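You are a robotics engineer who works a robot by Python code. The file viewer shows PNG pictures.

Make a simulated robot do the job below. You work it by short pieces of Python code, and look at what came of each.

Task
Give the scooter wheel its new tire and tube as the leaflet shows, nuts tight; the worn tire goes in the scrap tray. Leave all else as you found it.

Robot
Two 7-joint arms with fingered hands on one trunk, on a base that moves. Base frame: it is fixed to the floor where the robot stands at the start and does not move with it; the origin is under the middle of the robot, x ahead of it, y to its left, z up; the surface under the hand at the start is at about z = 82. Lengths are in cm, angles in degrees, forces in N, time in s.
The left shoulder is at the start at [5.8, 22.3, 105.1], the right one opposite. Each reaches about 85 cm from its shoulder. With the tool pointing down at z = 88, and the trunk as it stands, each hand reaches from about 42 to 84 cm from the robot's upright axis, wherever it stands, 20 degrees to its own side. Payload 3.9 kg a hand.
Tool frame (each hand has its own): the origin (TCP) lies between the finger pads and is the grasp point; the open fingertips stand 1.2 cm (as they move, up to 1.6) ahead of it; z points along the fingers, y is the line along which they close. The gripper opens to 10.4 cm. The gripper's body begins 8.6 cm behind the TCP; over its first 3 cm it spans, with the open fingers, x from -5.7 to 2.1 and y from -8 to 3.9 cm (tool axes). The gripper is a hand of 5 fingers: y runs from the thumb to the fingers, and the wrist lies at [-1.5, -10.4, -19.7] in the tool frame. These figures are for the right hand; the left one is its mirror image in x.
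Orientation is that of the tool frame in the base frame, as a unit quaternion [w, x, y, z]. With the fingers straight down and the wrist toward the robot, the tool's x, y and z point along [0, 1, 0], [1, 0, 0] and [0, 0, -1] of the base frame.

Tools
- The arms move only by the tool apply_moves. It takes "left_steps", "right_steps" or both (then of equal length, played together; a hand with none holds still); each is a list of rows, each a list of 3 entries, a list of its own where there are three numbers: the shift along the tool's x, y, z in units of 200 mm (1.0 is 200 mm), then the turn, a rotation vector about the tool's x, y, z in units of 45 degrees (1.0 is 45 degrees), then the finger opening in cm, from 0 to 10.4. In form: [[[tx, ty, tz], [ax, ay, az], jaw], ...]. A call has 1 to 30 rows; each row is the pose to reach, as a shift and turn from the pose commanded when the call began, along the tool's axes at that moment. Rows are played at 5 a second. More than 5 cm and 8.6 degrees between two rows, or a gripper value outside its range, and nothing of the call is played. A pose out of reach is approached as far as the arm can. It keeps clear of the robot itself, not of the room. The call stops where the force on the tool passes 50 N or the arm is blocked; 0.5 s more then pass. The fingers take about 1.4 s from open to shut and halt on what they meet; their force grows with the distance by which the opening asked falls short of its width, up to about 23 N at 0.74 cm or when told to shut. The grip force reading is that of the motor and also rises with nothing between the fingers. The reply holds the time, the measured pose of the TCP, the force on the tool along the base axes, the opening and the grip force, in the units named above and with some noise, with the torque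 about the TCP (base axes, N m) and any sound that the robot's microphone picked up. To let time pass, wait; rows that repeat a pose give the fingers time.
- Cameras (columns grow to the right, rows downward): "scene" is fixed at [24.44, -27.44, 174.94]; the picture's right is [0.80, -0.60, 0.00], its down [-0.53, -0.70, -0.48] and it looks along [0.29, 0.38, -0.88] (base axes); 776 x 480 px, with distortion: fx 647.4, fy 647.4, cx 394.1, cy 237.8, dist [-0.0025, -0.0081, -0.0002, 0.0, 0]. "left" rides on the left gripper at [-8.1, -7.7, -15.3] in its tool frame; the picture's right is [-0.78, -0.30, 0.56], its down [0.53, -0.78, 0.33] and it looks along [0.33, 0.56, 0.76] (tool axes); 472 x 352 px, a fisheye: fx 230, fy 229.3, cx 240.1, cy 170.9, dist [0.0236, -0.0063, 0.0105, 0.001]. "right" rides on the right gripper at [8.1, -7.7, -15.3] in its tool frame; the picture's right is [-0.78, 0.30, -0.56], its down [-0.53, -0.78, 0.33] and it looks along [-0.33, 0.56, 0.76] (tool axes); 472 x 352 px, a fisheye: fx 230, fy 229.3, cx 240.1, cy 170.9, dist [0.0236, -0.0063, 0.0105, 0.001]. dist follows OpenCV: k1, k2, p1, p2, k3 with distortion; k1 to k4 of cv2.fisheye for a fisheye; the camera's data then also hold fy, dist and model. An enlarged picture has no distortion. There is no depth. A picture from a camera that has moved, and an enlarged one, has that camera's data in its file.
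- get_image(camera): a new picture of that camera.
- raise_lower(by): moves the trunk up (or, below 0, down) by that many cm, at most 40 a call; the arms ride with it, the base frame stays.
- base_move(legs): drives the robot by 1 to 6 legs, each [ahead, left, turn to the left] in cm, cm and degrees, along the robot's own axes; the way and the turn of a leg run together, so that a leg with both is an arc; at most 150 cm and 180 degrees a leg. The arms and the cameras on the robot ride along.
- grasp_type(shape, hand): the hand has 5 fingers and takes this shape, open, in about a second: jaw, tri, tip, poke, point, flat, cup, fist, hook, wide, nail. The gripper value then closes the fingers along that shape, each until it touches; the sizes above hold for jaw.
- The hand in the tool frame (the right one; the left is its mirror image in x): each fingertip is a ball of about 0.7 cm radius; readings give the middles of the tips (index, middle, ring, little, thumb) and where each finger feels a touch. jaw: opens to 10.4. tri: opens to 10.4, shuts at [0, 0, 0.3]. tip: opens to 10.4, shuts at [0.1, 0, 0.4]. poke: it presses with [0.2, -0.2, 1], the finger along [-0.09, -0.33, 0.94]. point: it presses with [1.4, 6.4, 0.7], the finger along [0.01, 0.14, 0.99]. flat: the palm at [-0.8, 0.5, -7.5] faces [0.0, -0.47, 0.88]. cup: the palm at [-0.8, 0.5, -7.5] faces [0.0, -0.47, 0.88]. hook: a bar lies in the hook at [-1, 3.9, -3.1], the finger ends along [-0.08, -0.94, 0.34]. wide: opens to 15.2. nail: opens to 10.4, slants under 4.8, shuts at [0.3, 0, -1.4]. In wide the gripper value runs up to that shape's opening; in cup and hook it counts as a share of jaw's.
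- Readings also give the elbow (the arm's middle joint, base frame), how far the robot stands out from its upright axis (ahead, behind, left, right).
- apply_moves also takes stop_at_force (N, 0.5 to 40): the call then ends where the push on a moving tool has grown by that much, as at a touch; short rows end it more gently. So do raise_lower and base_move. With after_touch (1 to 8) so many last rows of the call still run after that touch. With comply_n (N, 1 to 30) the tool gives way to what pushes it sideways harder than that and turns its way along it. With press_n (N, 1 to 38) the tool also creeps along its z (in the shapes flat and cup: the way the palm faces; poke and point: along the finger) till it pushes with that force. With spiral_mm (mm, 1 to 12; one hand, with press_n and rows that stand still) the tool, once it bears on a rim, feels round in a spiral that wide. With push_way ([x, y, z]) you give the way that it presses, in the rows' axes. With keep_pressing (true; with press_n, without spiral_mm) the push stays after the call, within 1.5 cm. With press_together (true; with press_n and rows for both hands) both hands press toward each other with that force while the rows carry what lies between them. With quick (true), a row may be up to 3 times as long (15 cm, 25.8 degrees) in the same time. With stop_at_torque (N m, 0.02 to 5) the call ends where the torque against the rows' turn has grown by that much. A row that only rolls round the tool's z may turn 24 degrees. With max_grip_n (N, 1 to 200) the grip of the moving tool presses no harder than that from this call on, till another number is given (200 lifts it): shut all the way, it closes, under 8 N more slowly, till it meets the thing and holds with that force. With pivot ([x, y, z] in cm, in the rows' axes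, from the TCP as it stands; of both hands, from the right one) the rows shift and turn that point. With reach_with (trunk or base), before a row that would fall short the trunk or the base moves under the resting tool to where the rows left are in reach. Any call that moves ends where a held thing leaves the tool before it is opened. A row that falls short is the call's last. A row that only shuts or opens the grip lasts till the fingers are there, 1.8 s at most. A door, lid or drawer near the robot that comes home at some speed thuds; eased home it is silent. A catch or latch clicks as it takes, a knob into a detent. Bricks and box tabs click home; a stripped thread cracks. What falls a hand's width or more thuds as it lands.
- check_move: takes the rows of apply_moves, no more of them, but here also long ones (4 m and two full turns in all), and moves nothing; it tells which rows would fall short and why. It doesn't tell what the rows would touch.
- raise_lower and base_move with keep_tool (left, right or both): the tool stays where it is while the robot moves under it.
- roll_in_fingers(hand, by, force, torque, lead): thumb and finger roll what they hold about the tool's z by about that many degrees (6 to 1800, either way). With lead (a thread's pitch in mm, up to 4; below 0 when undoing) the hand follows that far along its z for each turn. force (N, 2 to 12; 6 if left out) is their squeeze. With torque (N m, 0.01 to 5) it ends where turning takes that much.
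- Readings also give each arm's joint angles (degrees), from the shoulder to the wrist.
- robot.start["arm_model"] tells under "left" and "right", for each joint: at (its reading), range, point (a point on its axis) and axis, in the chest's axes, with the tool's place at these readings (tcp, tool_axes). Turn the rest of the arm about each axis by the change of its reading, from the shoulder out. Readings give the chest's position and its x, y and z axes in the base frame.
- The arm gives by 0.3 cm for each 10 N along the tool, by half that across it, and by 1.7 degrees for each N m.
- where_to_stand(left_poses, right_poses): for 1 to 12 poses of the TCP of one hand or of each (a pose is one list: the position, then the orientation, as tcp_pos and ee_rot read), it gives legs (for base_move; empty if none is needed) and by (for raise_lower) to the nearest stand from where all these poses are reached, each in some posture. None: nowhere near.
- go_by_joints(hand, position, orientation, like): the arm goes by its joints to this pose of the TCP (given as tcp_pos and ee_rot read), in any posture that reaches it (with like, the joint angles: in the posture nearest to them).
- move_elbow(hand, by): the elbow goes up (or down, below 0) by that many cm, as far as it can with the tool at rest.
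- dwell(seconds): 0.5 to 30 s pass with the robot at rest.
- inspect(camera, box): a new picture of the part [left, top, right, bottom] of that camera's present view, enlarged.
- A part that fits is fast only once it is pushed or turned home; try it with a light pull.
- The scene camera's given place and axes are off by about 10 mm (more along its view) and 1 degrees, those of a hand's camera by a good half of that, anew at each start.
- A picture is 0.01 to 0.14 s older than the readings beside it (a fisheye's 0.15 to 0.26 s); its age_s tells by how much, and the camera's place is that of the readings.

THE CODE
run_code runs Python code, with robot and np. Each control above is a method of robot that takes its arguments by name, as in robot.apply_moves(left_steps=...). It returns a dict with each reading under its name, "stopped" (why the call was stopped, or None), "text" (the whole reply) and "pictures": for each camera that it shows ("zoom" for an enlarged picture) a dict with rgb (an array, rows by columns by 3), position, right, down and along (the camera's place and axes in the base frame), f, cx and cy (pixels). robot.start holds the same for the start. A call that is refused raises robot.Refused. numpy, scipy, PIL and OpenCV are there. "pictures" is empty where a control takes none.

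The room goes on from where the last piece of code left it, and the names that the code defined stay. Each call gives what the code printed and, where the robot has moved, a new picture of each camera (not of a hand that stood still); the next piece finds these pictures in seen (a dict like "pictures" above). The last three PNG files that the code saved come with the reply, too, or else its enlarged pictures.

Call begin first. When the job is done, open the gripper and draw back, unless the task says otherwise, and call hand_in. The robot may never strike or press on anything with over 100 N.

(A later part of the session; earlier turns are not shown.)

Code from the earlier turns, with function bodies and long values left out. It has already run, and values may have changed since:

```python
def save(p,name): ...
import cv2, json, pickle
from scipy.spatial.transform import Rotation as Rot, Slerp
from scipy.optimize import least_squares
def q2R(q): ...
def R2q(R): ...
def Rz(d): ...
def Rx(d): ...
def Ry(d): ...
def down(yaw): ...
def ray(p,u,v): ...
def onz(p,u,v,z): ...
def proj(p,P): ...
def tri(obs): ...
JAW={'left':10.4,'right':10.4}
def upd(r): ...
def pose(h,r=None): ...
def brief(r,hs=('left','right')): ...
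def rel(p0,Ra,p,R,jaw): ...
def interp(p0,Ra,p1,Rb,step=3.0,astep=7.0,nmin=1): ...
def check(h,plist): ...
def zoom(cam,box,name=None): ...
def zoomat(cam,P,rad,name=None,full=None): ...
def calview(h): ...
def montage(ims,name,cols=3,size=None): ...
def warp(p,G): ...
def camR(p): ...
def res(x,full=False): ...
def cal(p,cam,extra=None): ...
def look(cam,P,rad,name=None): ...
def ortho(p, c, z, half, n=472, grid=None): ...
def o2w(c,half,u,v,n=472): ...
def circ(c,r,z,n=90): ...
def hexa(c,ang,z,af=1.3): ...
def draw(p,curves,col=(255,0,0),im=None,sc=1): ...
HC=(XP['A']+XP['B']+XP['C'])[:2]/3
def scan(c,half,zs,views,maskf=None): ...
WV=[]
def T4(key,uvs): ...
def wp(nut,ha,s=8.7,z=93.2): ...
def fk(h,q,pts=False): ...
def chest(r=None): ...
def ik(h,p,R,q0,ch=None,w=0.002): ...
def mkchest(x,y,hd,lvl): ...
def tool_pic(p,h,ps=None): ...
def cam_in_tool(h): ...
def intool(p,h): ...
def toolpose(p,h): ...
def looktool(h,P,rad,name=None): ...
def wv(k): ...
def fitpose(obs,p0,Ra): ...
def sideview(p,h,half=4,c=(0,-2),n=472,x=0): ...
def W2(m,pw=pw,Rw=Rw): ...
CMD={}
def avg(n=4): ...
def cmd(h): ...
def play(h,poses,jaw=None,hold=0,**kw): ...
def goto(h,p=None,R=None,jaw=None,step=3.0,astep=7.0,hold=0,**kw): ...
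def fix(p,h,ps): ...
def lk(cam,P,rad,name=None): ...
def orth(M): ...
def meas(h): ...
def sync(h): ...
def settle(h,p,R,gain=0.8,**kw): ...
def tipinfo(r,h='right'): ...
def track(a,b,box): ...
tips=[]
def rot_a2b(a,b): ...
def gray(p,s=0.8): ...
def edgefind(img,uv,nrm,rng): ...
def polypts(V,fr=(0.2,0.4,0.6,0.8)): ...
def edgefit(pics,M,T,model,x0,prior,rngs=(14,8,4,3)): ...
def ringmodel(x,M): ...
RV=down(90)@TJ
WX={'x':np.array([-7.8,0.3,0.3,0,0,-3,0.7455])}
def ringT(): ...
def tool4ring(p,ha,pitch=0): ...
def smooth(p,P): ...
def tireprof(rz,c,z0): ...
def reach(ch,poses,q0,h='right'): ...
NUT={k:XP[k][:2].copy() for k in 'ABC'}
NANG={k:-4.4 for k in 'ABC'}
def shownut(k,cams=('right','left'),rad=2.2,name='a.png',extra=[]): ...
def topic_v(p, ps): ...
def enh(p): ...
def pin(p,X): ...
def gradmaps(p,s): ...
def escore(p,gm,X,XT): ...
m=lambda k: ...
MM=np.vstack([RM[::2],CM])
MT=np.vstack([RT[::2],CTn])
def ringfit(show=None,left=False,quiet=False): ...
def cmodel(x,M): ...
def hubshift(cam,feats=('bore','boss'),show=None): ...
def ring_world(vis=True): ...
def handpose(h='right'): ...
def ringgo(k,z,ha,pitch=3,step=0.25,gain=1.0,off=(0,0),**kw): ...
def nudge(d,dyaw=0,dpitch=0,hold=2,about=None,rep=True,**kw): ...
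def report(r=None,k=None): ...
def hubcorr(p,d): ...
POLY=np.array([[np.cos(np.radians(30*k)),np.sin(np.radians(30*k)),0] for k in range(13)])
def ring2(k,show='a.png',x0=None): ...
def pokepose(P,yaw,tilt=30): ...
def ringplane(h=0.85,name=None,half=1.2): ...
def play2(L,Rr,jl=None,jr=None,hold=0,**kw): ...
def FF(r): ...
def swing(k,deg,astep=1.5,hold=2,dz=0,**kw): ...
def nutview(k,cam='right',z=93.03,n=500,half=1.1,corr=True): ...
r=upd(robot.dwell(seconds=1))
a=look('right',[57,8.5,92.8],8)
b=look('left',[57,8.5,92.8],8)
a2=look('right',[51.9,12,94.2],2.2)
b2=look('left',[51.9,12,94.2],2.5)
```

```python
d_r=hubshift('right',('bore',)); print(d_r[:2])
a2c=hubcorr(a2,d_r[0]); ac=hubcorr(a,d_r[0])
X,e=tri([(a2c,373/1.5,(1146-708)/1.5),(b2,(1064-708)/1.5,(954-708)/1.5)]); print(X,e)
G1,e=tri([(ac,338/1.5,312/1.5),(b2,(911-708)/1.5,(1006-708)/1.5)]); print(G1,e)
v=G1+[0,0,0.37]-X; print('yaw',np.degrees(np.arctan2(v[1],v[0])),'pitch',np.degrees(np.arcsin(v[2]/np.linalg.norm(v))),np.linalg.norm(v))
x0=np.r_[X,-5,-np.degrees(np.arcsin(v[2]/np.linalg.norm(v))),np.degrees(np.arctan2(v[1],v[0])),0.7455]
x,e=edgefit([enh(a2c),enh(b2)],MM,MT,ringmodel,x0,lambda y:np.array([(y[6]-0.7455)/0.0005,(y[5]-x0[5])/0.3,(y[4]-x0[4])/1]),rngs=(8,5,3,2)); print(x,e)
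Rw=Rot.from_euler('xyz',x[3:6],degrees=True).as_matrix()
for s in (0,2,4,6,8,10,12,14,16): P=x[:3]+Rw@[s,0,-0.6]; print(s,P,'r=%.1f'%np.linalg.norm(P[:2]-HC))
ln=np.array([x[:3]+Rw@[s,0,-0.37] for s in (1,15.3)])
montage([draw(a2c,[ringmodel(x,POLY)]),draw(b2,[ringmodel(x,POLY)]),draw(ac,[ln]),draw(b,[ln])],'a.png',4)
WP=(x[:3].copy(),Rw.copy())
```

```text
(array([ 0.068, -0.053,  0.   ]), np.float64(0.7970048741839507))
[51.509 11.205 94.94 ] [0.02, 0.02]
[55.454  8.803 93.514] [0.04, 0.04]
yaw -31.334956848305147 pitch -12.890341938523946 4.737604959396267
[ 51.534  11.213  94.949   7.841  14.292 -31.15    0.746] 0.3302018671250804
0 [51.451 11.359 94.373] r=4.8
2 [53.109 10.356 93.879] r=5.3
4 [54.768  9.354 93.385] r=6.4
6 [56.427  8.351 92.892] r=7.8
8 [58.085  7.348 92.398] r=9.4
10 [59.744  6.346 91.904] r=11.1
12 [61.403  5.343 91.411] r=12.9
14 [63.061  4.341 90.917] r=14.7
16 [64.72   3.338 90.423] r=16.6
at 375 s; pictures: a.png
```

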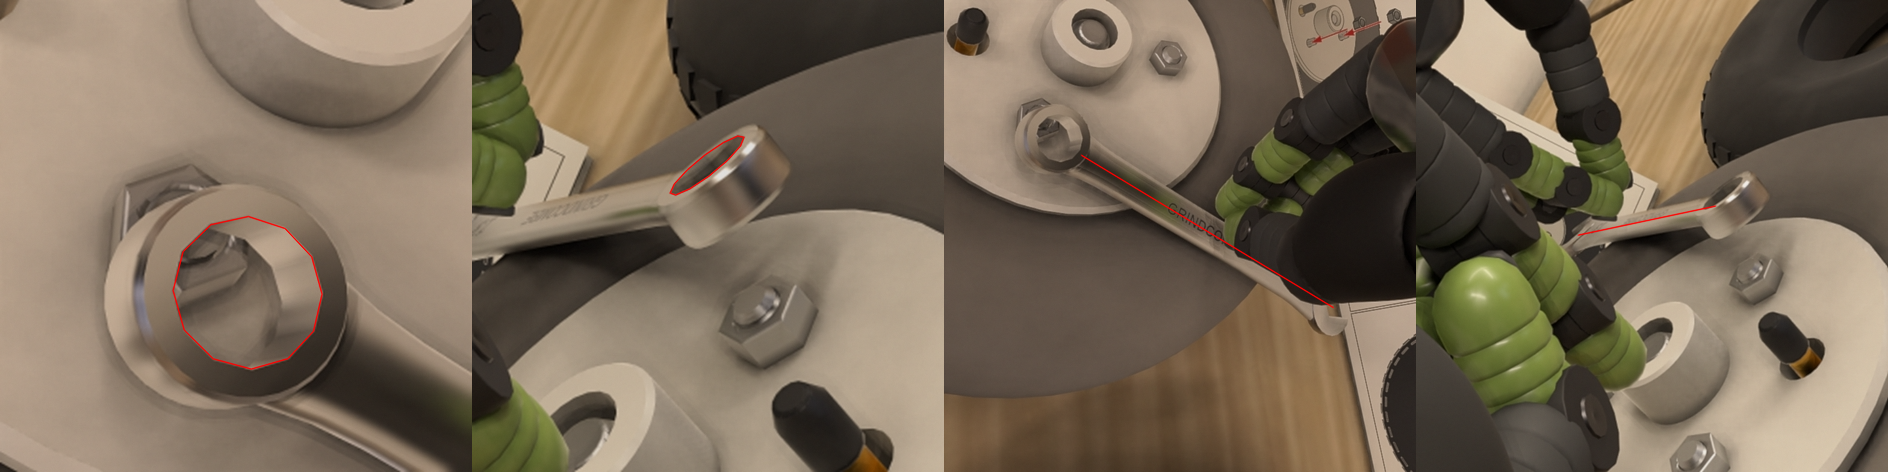

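```python
p,R=sync('right')
r=goto('right',p+[0,0,6],R,step=1.5); r=goto('right',[58,-10,104],down(25),jaw=3,hold=1); brief(r,['right'])
r=goto('left',[48,26,103],down(-30))
r=upd(robot.grasp_type(shape='tip',hand='left')); JAW['left']=10.4
print(check('left',[([*NUT['C'],98],down(25.6)),([*NUT['C'],93.4],down(25.6)),([*NUT['C'],93.4],down(45))])['stopped'])
r=goto('left',[*NUT['C'],99],down(25.6),jaw=2.0,hold=3); r=goto('left',[*NUT['C'],95.5],down(25.6),step=1,hold=3); brief(r,['left']); print(r['left_fingertips'])
print(hubshift('left',('bore',))[:2],handpose('left')[0],NUT['C'])
montage([look('left',[*NUT['C'],93.5],4),look('right',[*NUT['C'],93.5],5)],'a.png',2)
```

```text
right pos [ 57.85  -9.96 104.1 ] z [-0.001 -0.002 -1.   ] yaw 25.2 F [-0.8, 0.5, 0.4] T [-0.03, 0.01, 0.0] w 2.8 gf 0.1 J [43.1, 67.0, -21.9, 98.3, 79.7, -77.1, -7.0]
t 377.7 stopped None []
every row is in reach
left fingertips at the last pose, as now bent (base frame): [[56.1, 22.8, 93.1], [51.2, 19.2, 98.1], [49.8, 20.1, 98.9], [48.9, 20.8, 99.5], [48.0, 14.7, 93.2]]
None
left pos [51.96 18.99 95.39] z [ 0.002  0.003 -1.   ] yaw 25.7 F [-1.1, 0.0, -0.4] T [-0.01, 0.0, 0.03] w 1.83 gf 0.2 J [84.3, -7.3, -93.5, 89.2, 51.3, -106.6, 118.5]
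t 384.8 stopped None []
[[-0.13, 1.6, 0.46], [0.84, -0.45, -4.68], [2.52, -0.64, -5.46], [3.63, -0.77, -6.17], [0.02, -1.81, 0.27]]
(array([-0.061,  0.032,  0.   ]), np.float64(0.7550342751423308)) [52.057 18.835 95.441] [52.042 18.872]
at 385 s; pictures: scene, right, left, a.png
```

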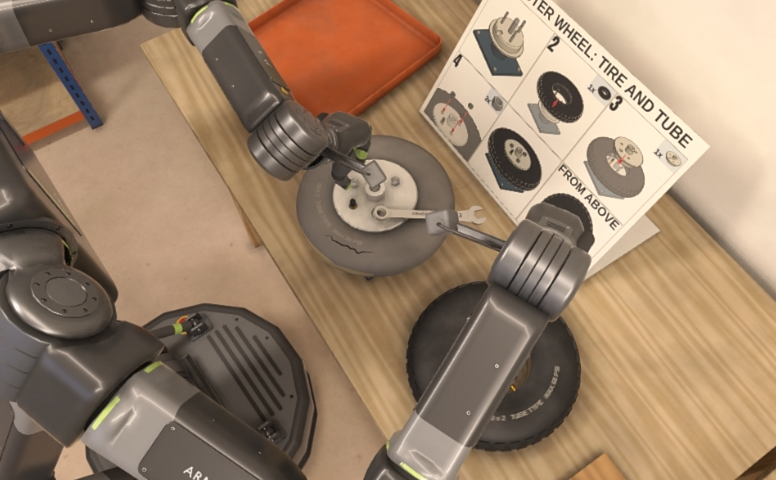

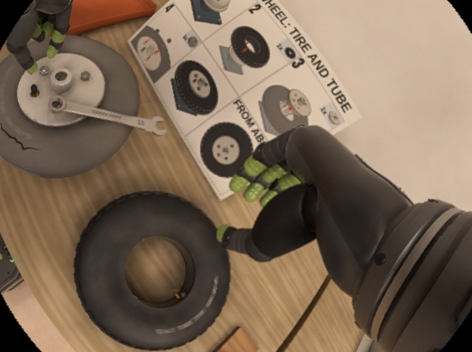

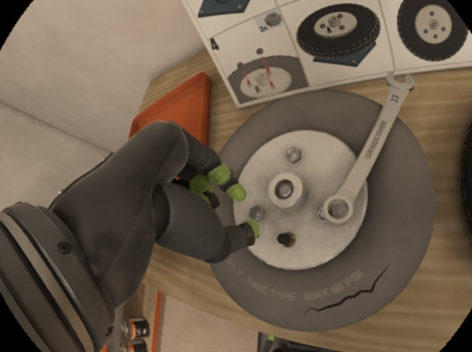

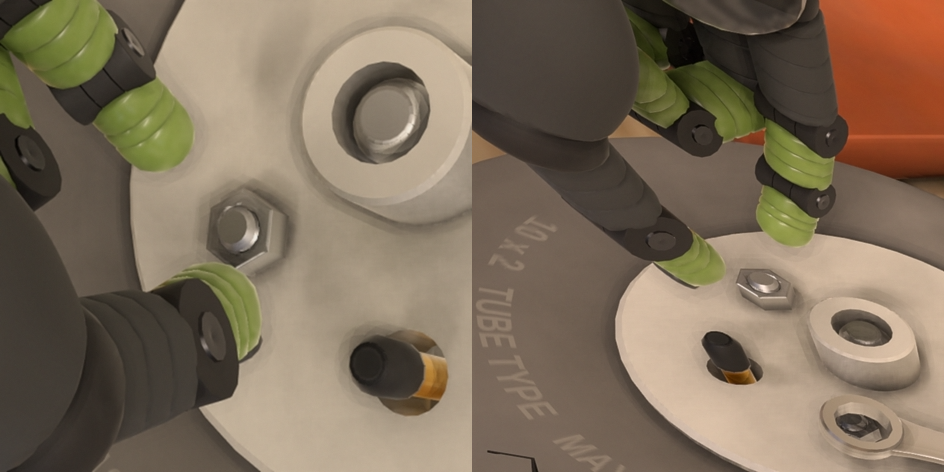

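```python
def FL(r,h='left'):
    P,R=pose(h,r); print('  z %.2f yaw %.1f w %.2f gf %.1f F'%(P[2],np.degrees(np.arctan2(R[1,1],R[0,1])),r[h+'_gripper_width'],r[h+'_gripper_force']),r[h+'_wrist_force'],'T',r[h+'_wrist_torque'],r.get(h+'_touch'),r['stopped'] or '',[l for l in r['text'].split('\n') if 'sound' in l.lower() or 'heard' in l.lower()])
def vsync(h):
    P,R=handpose(h); CMD[h]=(P,R); return P,R
vsync('left')
RC_=down(25.6)@Rx(-2)
r=goto('left',[*NUT['C'],94.0],RC_,step=0.7,hold=1)
r=goto('left',[*NUT['C'],93.2],RC_,step=0.1,hold=1,stop_at_force=2); FL(r)
zt=meas('left')[0][2]; print('touch z',zt)
r=goto('left',jaw=0,hold=4,max_grip_n=10); FL(r); print(r['left_fingertips'])
ims=[look('left',[*NUT['C'],93.0],2.2)]
p,R=cmd('left')
for a in (4,8,12,16):
    r=goto('left',p,Rz(a)@R,hold=3); FL(r)
ims.append(look('left',[*NUT['C'],93.0],2.2)); ims.append(nutview('C','left')); ims.append(look('right',[*NUT['C'],93.0],3))
montage(ims,'a.png',4)
```

```text
z 93.69 yaw 25.7 w 1.82 gf 0.1 F [-0.1, -0.1, 0.7] T [-0.03, 0.03, 0.0] [None, None, None, None, [-0.3, -2.11, 1.17]] stopped in row 5 (left hand): the force on the tool changed by as much as was asked; the commanded pose now lies on the row's line, as far along as the tool got []
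touch z 93.71315259930327
  z 94.00 yaw 25.8 w 0.41 gf 10.1 F [1.6, 1.7, 4.5] T [-0.02, 0.03, -0.01] [[0.08, 0.47, 0.91], None, None, None, [0.08, -0.53, 0.82]]  []
[[-0.16, 0.48, 0.32], [0.96, -0.28, -5.68], [2.48, -0.48, -6.37], [3.64, -0.6, -7.0], [0.01, -0.55, 0.09]]
  z 93.99 yaw 29.3 w 0.45 gf 10.0 F [3.4, 0.7, 4.1] T [-0.01, -0.05, -0.01] [[0.08, 0.54, 0.87], None, None, None, [0.07, -0.69, 0.79]]  []
  z 94.00 yaw 33.5 w 0.45 gf 9.7 F [2.5, 1.1, 4.3] T [0.05, -0.03, -0.05] [[0.21, 0.53, 0.88], None, None, None, [0.19, -0.5, 0.8]]  []
  z 94.00 yaw 37.5 w 0.45 gf 10.0 F [1.9, 1.4, 5.3] T [0.03, 0.02, -0.01] [[0.16, 0.52, 0.91], None, None, None, [0.21, -0.62, 0.8]]  []
  z 94.00 yaw 41.4 w 0.46 gf 10.1 F [1.5, 1.7, 5.0] T [0.06, -0.04, -0.01] [[0.03, 0.58, 0.9], None, None, None, [0.22, -0.61, 0.8]]  []
at 393 s; pictures: scene, left, a.png
```

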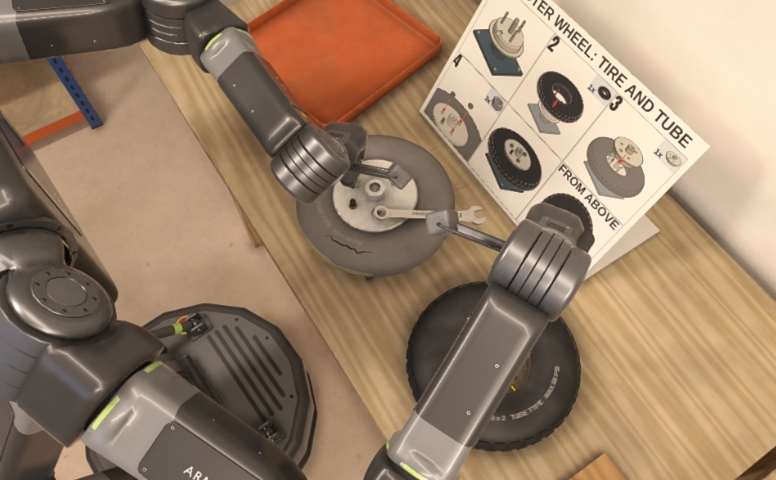

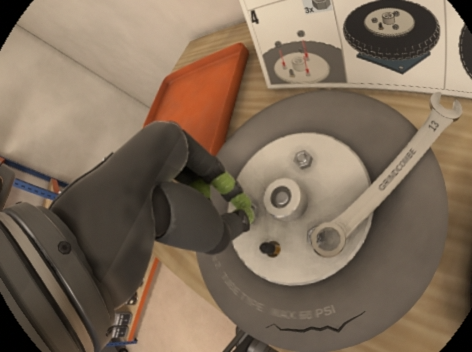

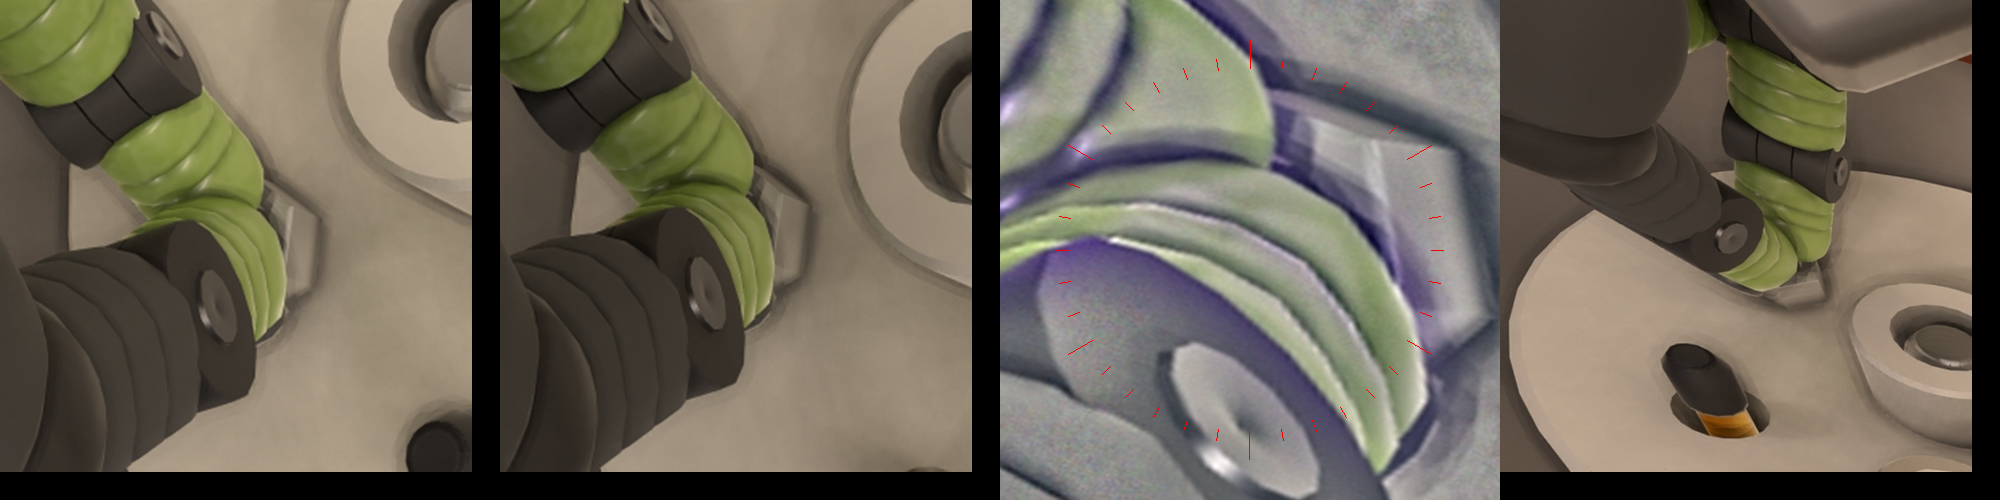

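```python
r=goto('left',jaw=1.9,hold=2)
p,R=cmd('left'); r=goto('left',p+[0,0,5],R,step=1.5)
r=goto('left',[52,19,101],down(-40))
# right hand back where its camera sees the ring from the side
wc=WP[0]+WP[1]@[0,0,-0.45]
def frame_yz(y,z):
    y=np.array(y,float)/np.linalg.norm(y); z=np.array(z,float); z=z-y*(z@y); z/=np.linalg.norm(z); return np.array([np.cross(y,z),y,z]).T
hx=np.r_[WP[1][:2,0],0]; hx/=np.linalg.norm(hx)
RLr=frame_yz(-WP[1][:,1],np.array([0,0,-1.])*np.cos(np.radians(20))+hx*np.sin(np.radians(20)))@Rx(-2.3)
PLr=wc-RLr@np.array([-0.04,-0.08,0.35]); print(PLr,RLr)
c=check('left',[(PLr-5*RLr[:,2],RLr),(PLr,RLr)])
if 'every row' in c['text']:
    r=goto('left',PLr-6*RLr[:,2],RLr,jaw=3.2); r=goto('left',PLr-2*RLr[:,2],RLr,step=1.5,hold=3); brief(r,['left']); print(r['left_fingertips'])
    print(hubshift('left',('bore',))[:2])
    pics=[look('left',wc,3.5),look('right',wc,4)]
    montage([draw(p,[ringmodel(np.r_[WP[0],Rot.from_matrix(WP[1]).as_euler('xyz',degrees=True),0.7455],POLY)]) for p in pics],'a.png',2)
```

```text
[51.341 11.275 94.85 ] [[ 0.762 -0.555  0.334]
 [-0.551 -0.826 -0.117]
 [ 0.341 -0.095 -0.935]]
every row is in reach
left fingertips at the last pose, as now bent (base frame): [[50.4, 9.8, 94.4], [50.5, 11.6, 99.6], [51.7, 11.1, 101.0], [52.4, 10.6, 101.9], [52.3, 12.7, 94.8]]
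left pos [50.61 11.69 96.72] z [ 0.333 -0.116 -0.936] yaw -123.8 F [-0.7, 0.6, -0.5] T [0.01, 0.0, -0.01] w 3.19 gf 0.1 J [86.6, 2.2, -90.8, 83.4, 96.8, -53.4, -53.9]
t 403.4 stopped None []
[[-0.08, 2.34, 0.42], [0.87, -0.42, -4.7], [2.52, -0.72, -5.49], [3.64, -0.77, -6.04], [-0.02, -2.26, 0.26]]
(array([ 0.061, -0.047,  0.   ]), np.float64(0.7362561317859401))
at 403 s; pictures: scene, left, a.png
```

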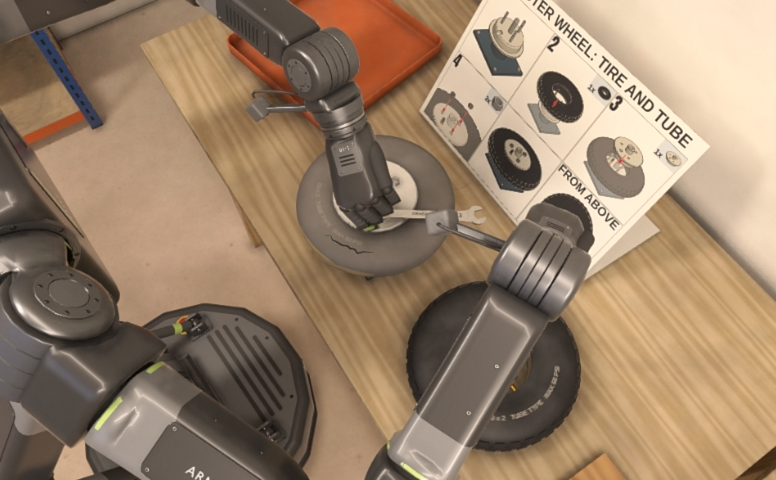

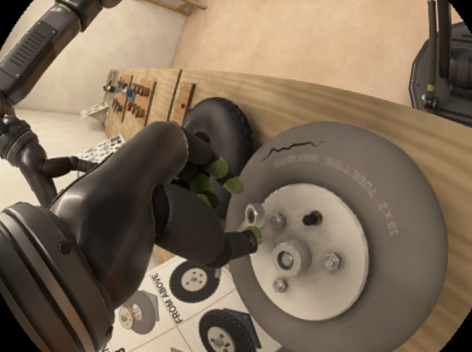

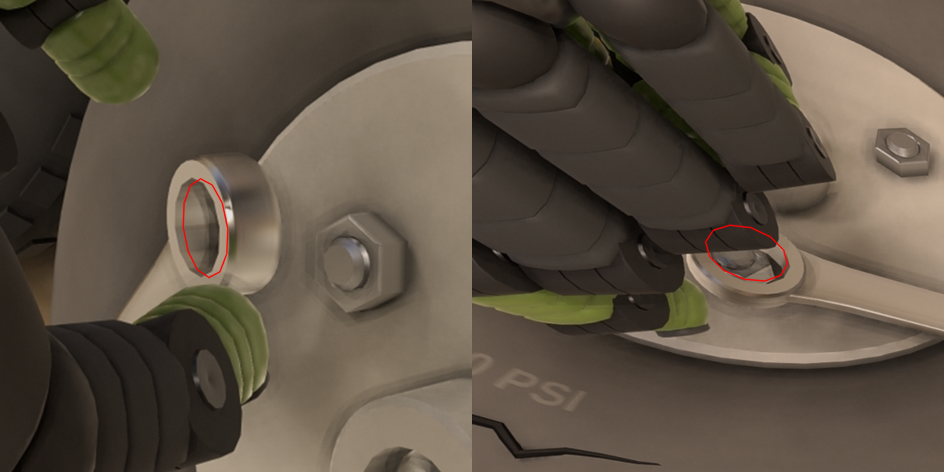

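```python
vsync('left')
r=goto('left',PLr,RLr,step=0.5,hold=2,stop_at_force=3); FL(r)
a0=look('left',wc,3)
r=goto('left',jaw=0.5,hold=5,max_grip_n=6); FL(r); print(r['left_fingertips'])
montage([a0,look('left',wc,3),look('right',[56,8.5,93],7)],'a.png',3)
```

```text
z 94.75 yaw -124.2 w 3.19 gf 0.1 F [-0.3, -0.7, 0.2] T [0.0, -0.03, -0.03] None  []
  z 94.76 yaw -124.2 w 1.70 gf 5.9 F [0.5, -0.2, 0.1] T [-0.03, -0.03, -0.01] [[-0.06, 0.89, 0.34], None, None, None, [0.02, -1.0, 0.21]]  []
[[-0.07, 1.35, 0.34], [0.76, -0.26, -5.57], [2.48, -0.69, -6.43], [3.65, -0.74, -6.94], [-0.04, -1.56, 0.33]]
at 407 s; pictures: scene, left, a.png
```

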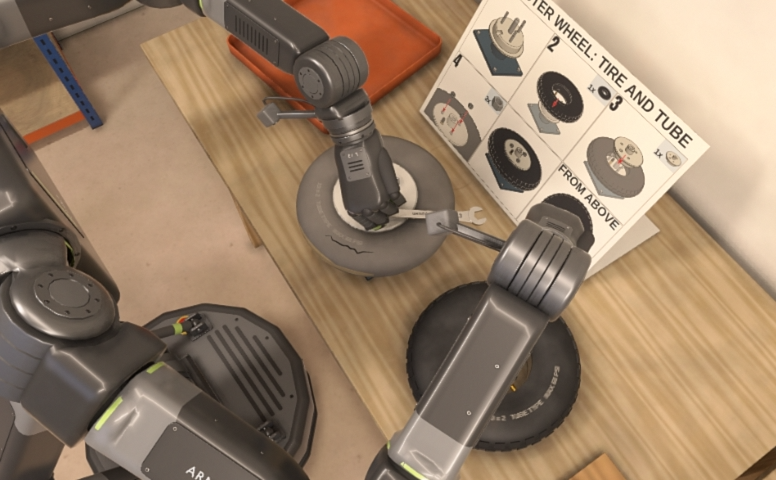

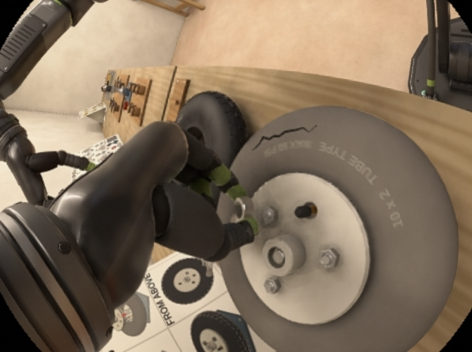

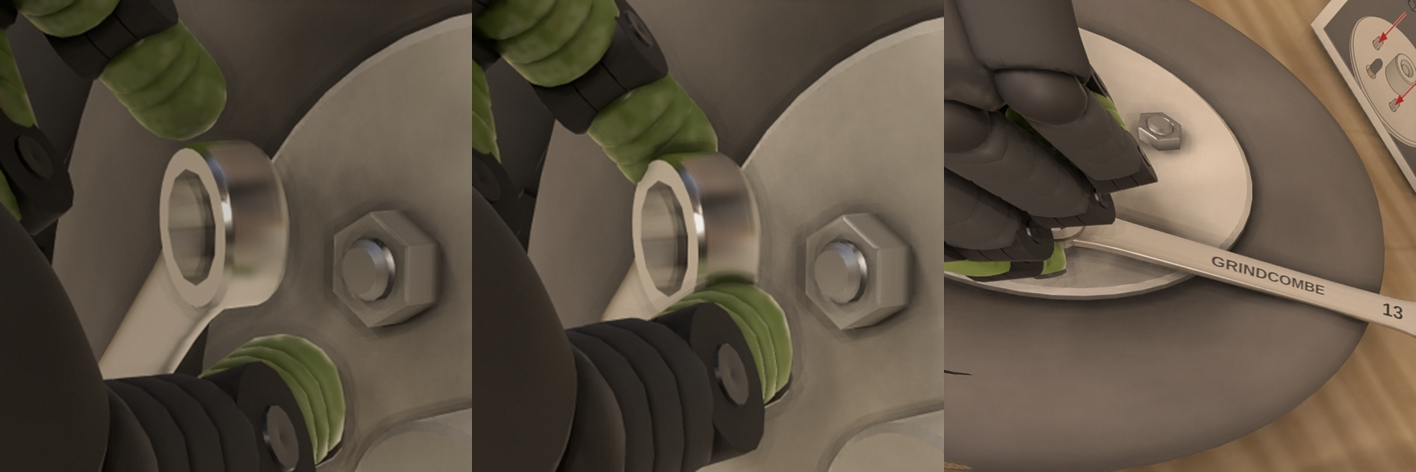

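```python
r=goto('left',jaw=0,hold=1,max_grip_n=11); FL(r)
p,R=cmd('left'); c0=p+R@np.array([-0.04,-0.08,0.35])
Mrot=Rz(-17)@Rot.from_rotvec(-WP[1][:,0]*7,degrees=True).as_matrix()
R1=Mrot@R; p1=np.array([55.1,9.1,93.65])-R1@np.array([-0.04,-0.08,0.35])
print(check('left',[(p1,R1)])['stopped'])
ps=interp(p,R,p1,R1,step=0.3,astep=2)
ps=[(q+[0,0,0.25*np.sin(np.pi*(i+1)/len(ps))],Q) for i,(q,Q) in enumerate(ps)]
r=play('left',ps,hold=2,stop_at_force=5); FL(r)
montage([looktool('left',[0,0,0.3],3),look('right',[60,4,92],9)],'a.png',2)
```

```text
z 94.76 yaw -124.2 w 1.62 gf 11.3 F [0.4, -0.2, 1.1] T [-0.01, -0.05, -0.03] [[-0.07, 1.01, 0.38], None, None, None, [-0.05, -0.85, 0.37]]  []
every row is in reach
left fingertips at the last pose, as now bent (base frame): [[53.9, 8.2, 93.7], [54.3, 10.3, 99.9], [55.5, 9.5, 101.0], [56.1, 8.8, 101.9], [56.1, 10.0, 93.8]]
None
  z 93.96 yaw -139.1 w 1.63 gf 10.5 F [0.4, 0.4, 0.4] T [0.0, 0.0, -0.02] [[-0.05, 1.04, 0.32], None, None, None, [-0.14, -0.91, 0.31]]  []
at 411 s; pictures: scene, left, a.png
```

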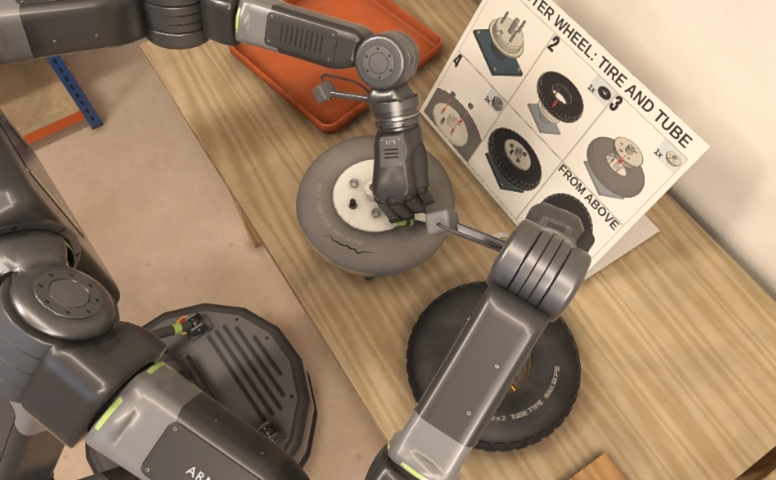

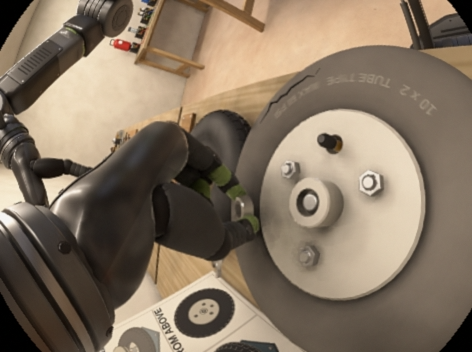

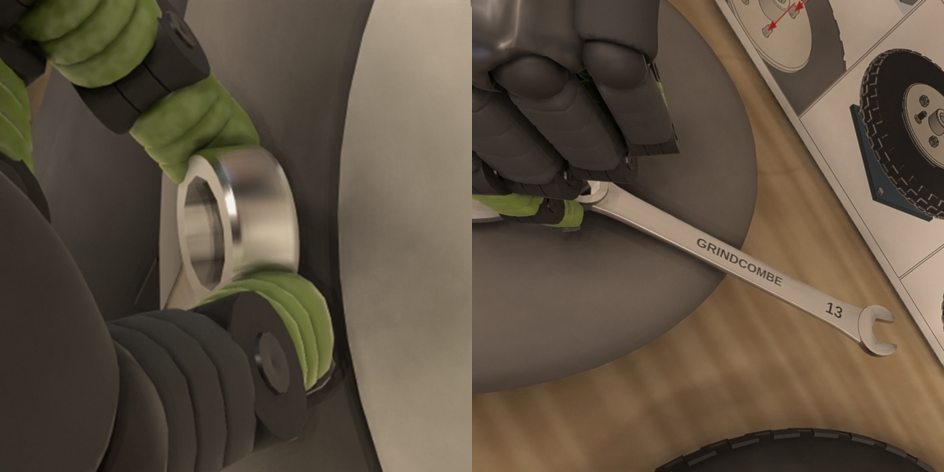

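```python
v1=look('right',[62,3,91.5],6.5); save(v1,'b.png')
vv=look('right',[60,4,92],9)
Pl,Rl=meas('left'); rc=Pl+Rl@np.array([-0.08,0.03,0.33])
def linefit(obs,rc,w=3):
    def f(y):
        Rr=Rot.from_euler('xyz',[0,y[3],y[4]],degrees=True).as_matrix()
        return np.concatenate([(proj(p,y[:3]+Rr@np.array(m))[0]-uv)/p['f']*25/0.03 for p,m,uv in obs]+[(y[:3]-rc)/0.15])
    s=least_squares(f,np.r_[rc,15,-45]); return s.x,s.fun
y,fu=linefit([(vv,[4.8,0,.08],np.array([697-472,241])),(vv,[9.0,0,.08],np.array([782-472,281])),(vv,[11.97,0,.08],np.array([834-472,311]))],rc); print(rc,y,fu)
Rw=Rot.from_euler('xyz',[0,y[3],y[4]],degrees=True).as_matrix()
def gripfor(rc,Rw,s=7.75):
    R=Rw@RV; return rc+Rw@np.array([s,0,-0.15])-R@np.array([0,-0.03,0.343]),R
pg,Rg=gripfor(y[:3],Rw); print(pg,Rg, [round(float(np.linalg.norm((pg+Rg@t)[:2]-HC)),1) for t in np.mean(tips,0)])
c=check('right',[(pg-4*Rg[:,2],Rg),(pg,Rg)])
```

```text
[55.16   9.049 93.719] [ 55.134   9.135  93.718  18.081 -47.201] [-0.257 -1.229  0.732  3.441 -0.366 -2.123 -0.17   0.574 -0.005]
[60.221  3.672 91.482] [[-0.618  0.74  -0.265]
 [ 0.665  0.672  0.327]
 [ 0.42   0.026 -0.907]] [12.7, 14.3, 15.8, 17.7, 13.9]
every row is in reach
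right fingertips at the last pose, as now bent (base frame): [[61.5, 5.7, 91.5], [62.5, 4.6, 90.8], [63.7, 3.5, 90.5], [65.1, 2.2, 91.0], [58.5, 2.3, 91.2]]
at 411 s; pictures: scene, b.png
```

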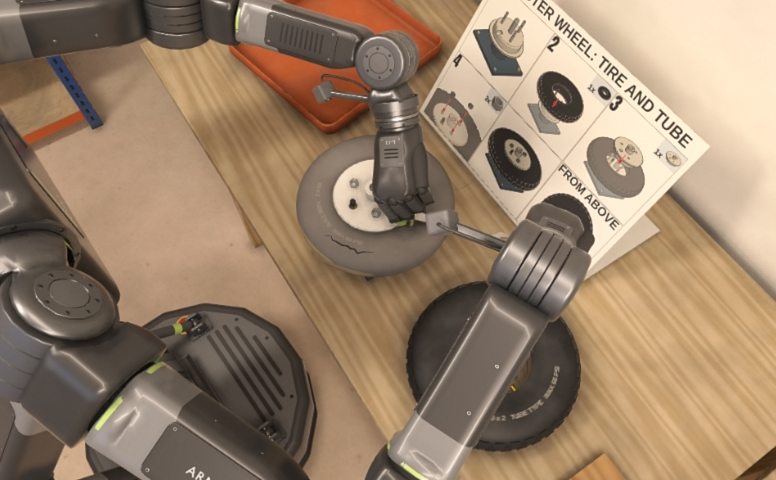

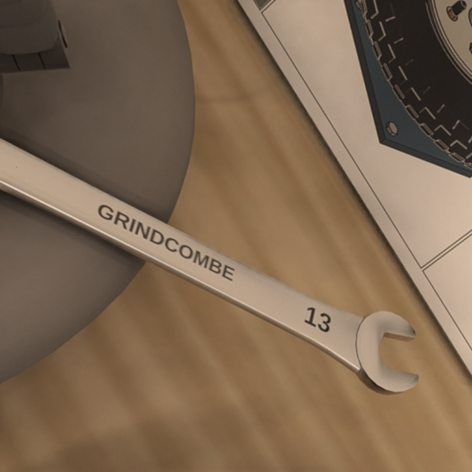

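```python
sync('right')
r=goto('right',pg-7*Rg[:,2],Rg,jaw=2.8,step=2); r=goto('right',pg-3*Rg[:,2],Rg,step=1,hold=3,stop_at_force=4); brief(r,['right'])
v2=look('right',y[:3]+Rw@[6.5,0,0],4); 
ln=np.array([y[:3]+Rw@[s,0,0.08] for s in (4.8,9.0)])
montage([draw(v2,[ln[:1],ln[1:]],sc=2),draw(v1,[ln[:1],ln[1:]],sc=2)],'a.png',2)
```

```text
right pos [60.98  2.93 94.4 ] z [-0.268  0.326 -0.907] yaw 42.1 F [-0.6, -0.7, 0.6] T [0.0, 0.01, 0.01] w 2.69 gf 0.0 J [46.4, 44.2, -27.6, 76.0, 90.9, -82.3, -21.9]
t 415.3 stopped None ['left_touch: [[-0.06, 1.03, 0.45], -, -, -, [-0.06, -0.87, 0.27]]']
at 415 s; pictures: scene, right, a.png
```

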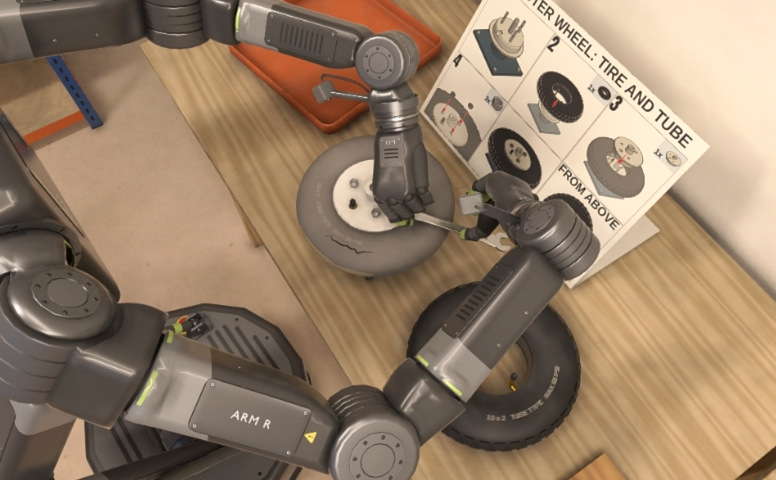

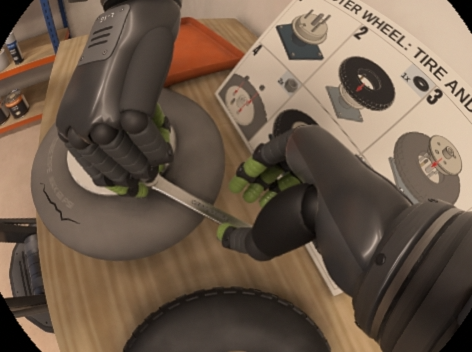

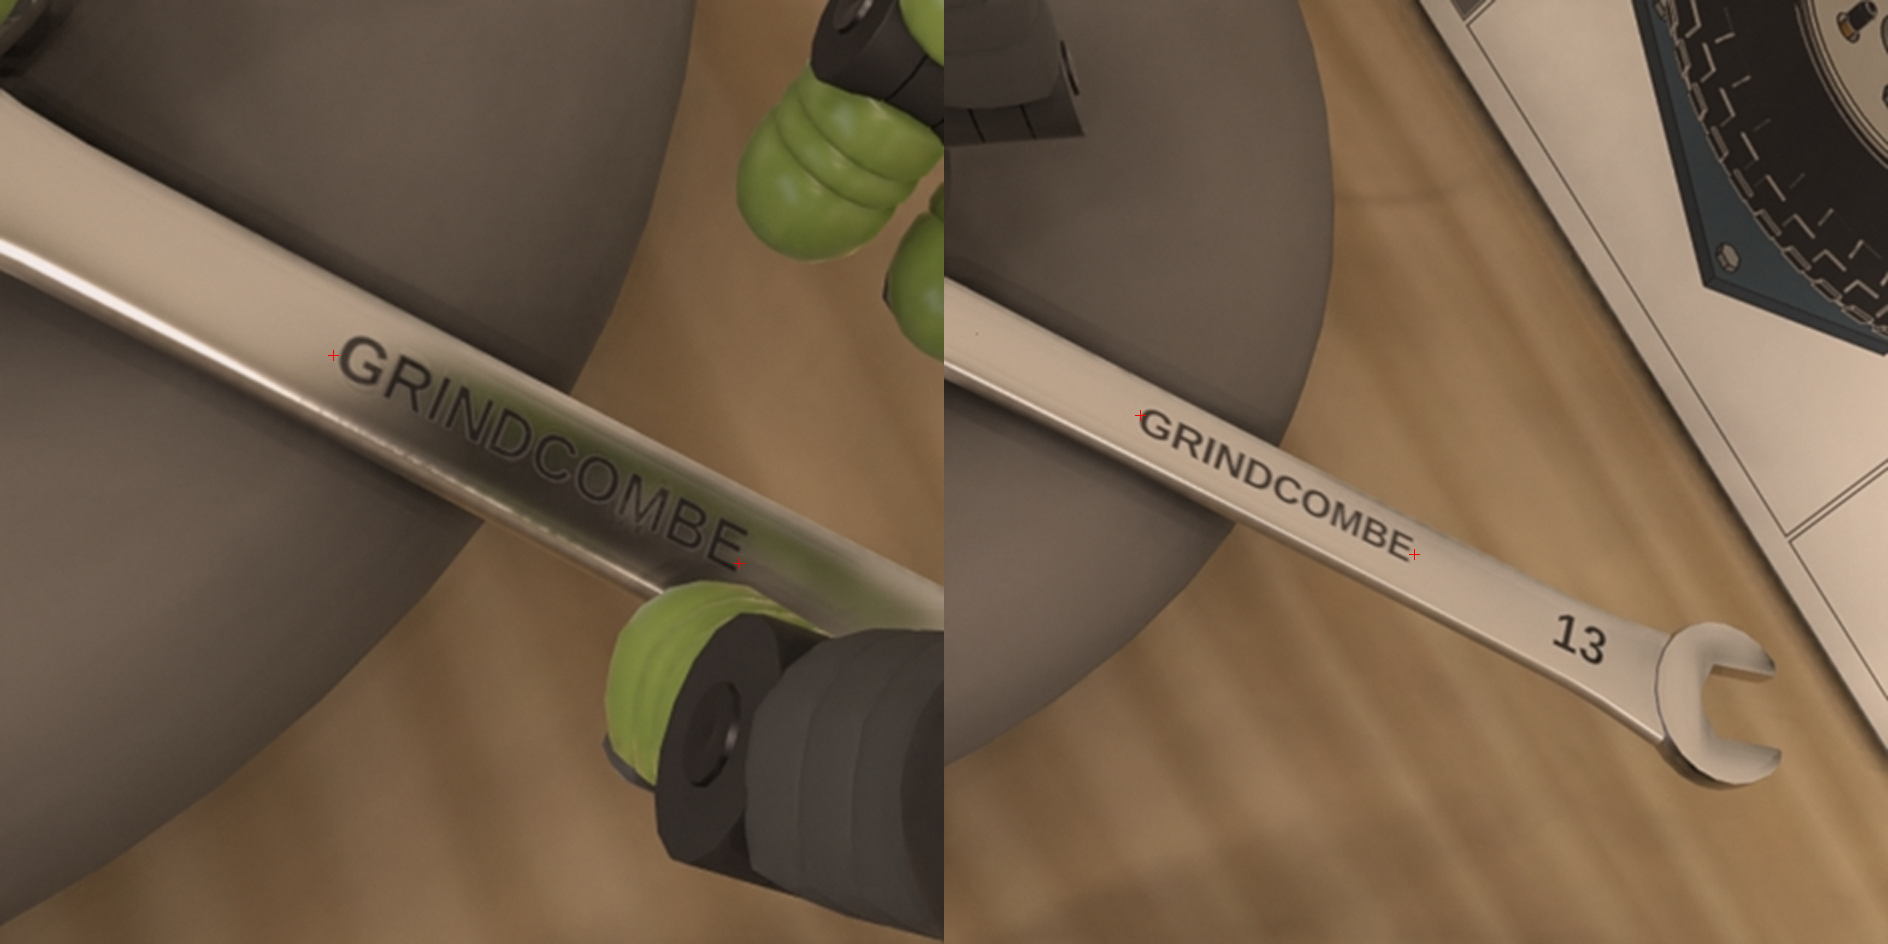

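```python
v3=look('scene',y[:3]+Rw@[6.9,0,0],3.2); v3z=draw(v3,[ln[:1],ln[1:]],sc=1.5)
ref=WV[2]['all']; 
refo=ortho(WV[4]['all'],[45.8,-34.9],84.67,3,700)
montage([v3z,draw(c if False else WV[2]['all'],[],sc=1.5)[:720]],'a.png',2)
```

```text
at 415 s; pictures: none, as the robot has not moved
```

View /workdir/runs/start0/a.png

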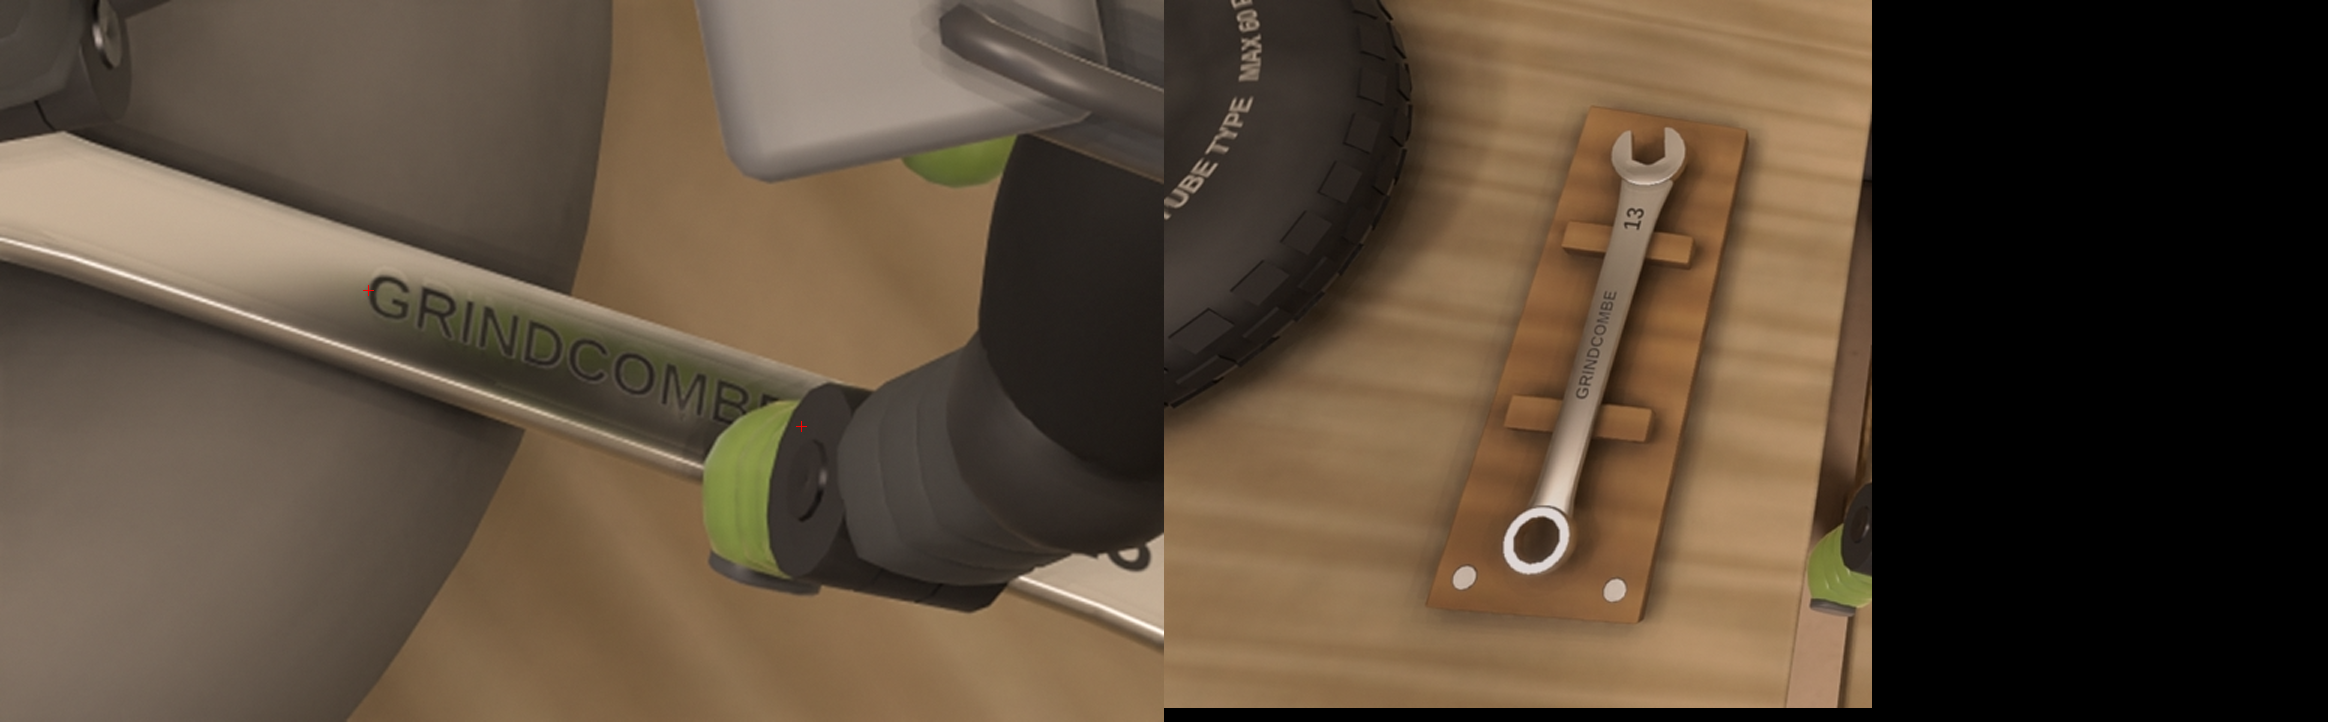

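```python
y2,fu=linefit([(v2,[4.82,0,.08],np.array([339,354])/2-.25),(v2,[9.0,0,.08],np.array([743,551])/2-.25),(v1,[4.82,0,.08],np.array([1141-944,419])/2-.25),(v1,[9.0,0,.08],np.array([1413-944,551])/2-.25),(v1,[11.97,0,.08],np.array([1579-944,639])/2-.25),(v3,[4.82,0,.08],np.array([370,291])/1.5)],rc); print(y2,fu)
Rw=Rot.from_euler('xyz',[0,y2[3],y2[4]],degrees=True).as_matrix(); pg,Rg=gripfor(y2[:3],Rw); print(pg)
def avgtouch(h,n=5):
    T=[];F=[]
    for i in range(n):
        r=upd(robot.dwell(seconds=0.5)); t=r.get(h+'_touch') or [None]*5; T.append([[np.nan]*3 if a is None else a for a in t]); F.append(r[h+'_wrist_force'])
    import warnings
    with warnings.catch_warnings():
        warnings.simplefilter('ignore'); T=np.nanmean(np.array(T,float),0)
    print('  touch',[None if np.isnan(a[0]) else np.round(a,2).tolist() for a in T],'F',np.mean(F,0),'w',r[h+'_gripper_width']); return T
P,R=toolpose(v2,'right'); CMD['right']=(0.5*(P+meas('right')[0]),R)
r=goto('right',pg,Rg,jaw=2.2,step=0.5,hold=2,stop_at_force=3); FL(r,'right'); print(meas('right')[0])
r=goto('right',jaw=0.4,hold=6,max_grip_n=4); FL(r,'right'); avgtouch('right')
montage([looktool('right',[4,0,0],6),looktool('right',[1,0,0],4)],'a.png',2)
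```

```text
[ 55.172   9.157  93.594  18.164 -46.714] [ 0.048  0.372 -0.553  2.149  0.598 -1.363  0.574  0.316 -0.601 -2.417  0.077 -0.103  0.079  0.717 -0.837]
[60.303  3.739 91.347]
  z 91.42 yaw 43.1 w 2.18 gf 0.2 F [-0.4, -0.3, 0.6] T [0.01, 0.02, 0.04] [[1.0, 1.8, 1.29], None, None, None, None] stopped in row 9 (right hand): the force on the tool changed by as much as was asked; the commanded pose now lies on the row's line, as far along as the tool got []
[60.22   3.649 91.351]
  z 91.44 yaw 43.1 w 0.71 gf 3.5 F [-0.2, -1.1, 0.2] T [0.03, -0.03, 0.04] [[0.68, 0.62, 0.37], [-1.11, 0.57, 0.45], [-2.79, 0.52, 0.13], None, [-0.09, -0.83, 0.29]]  []
  touch [[0.69, 0.59, 0.42], [-1.11, 0.66, 0.4], [-2.83, 0.52, 0.09], None, [0.0, -0.8, 0.29]] F [-0.14 -0.04  0.44] w 0.71
at 422 s; pictures: scene, right, a.png
```

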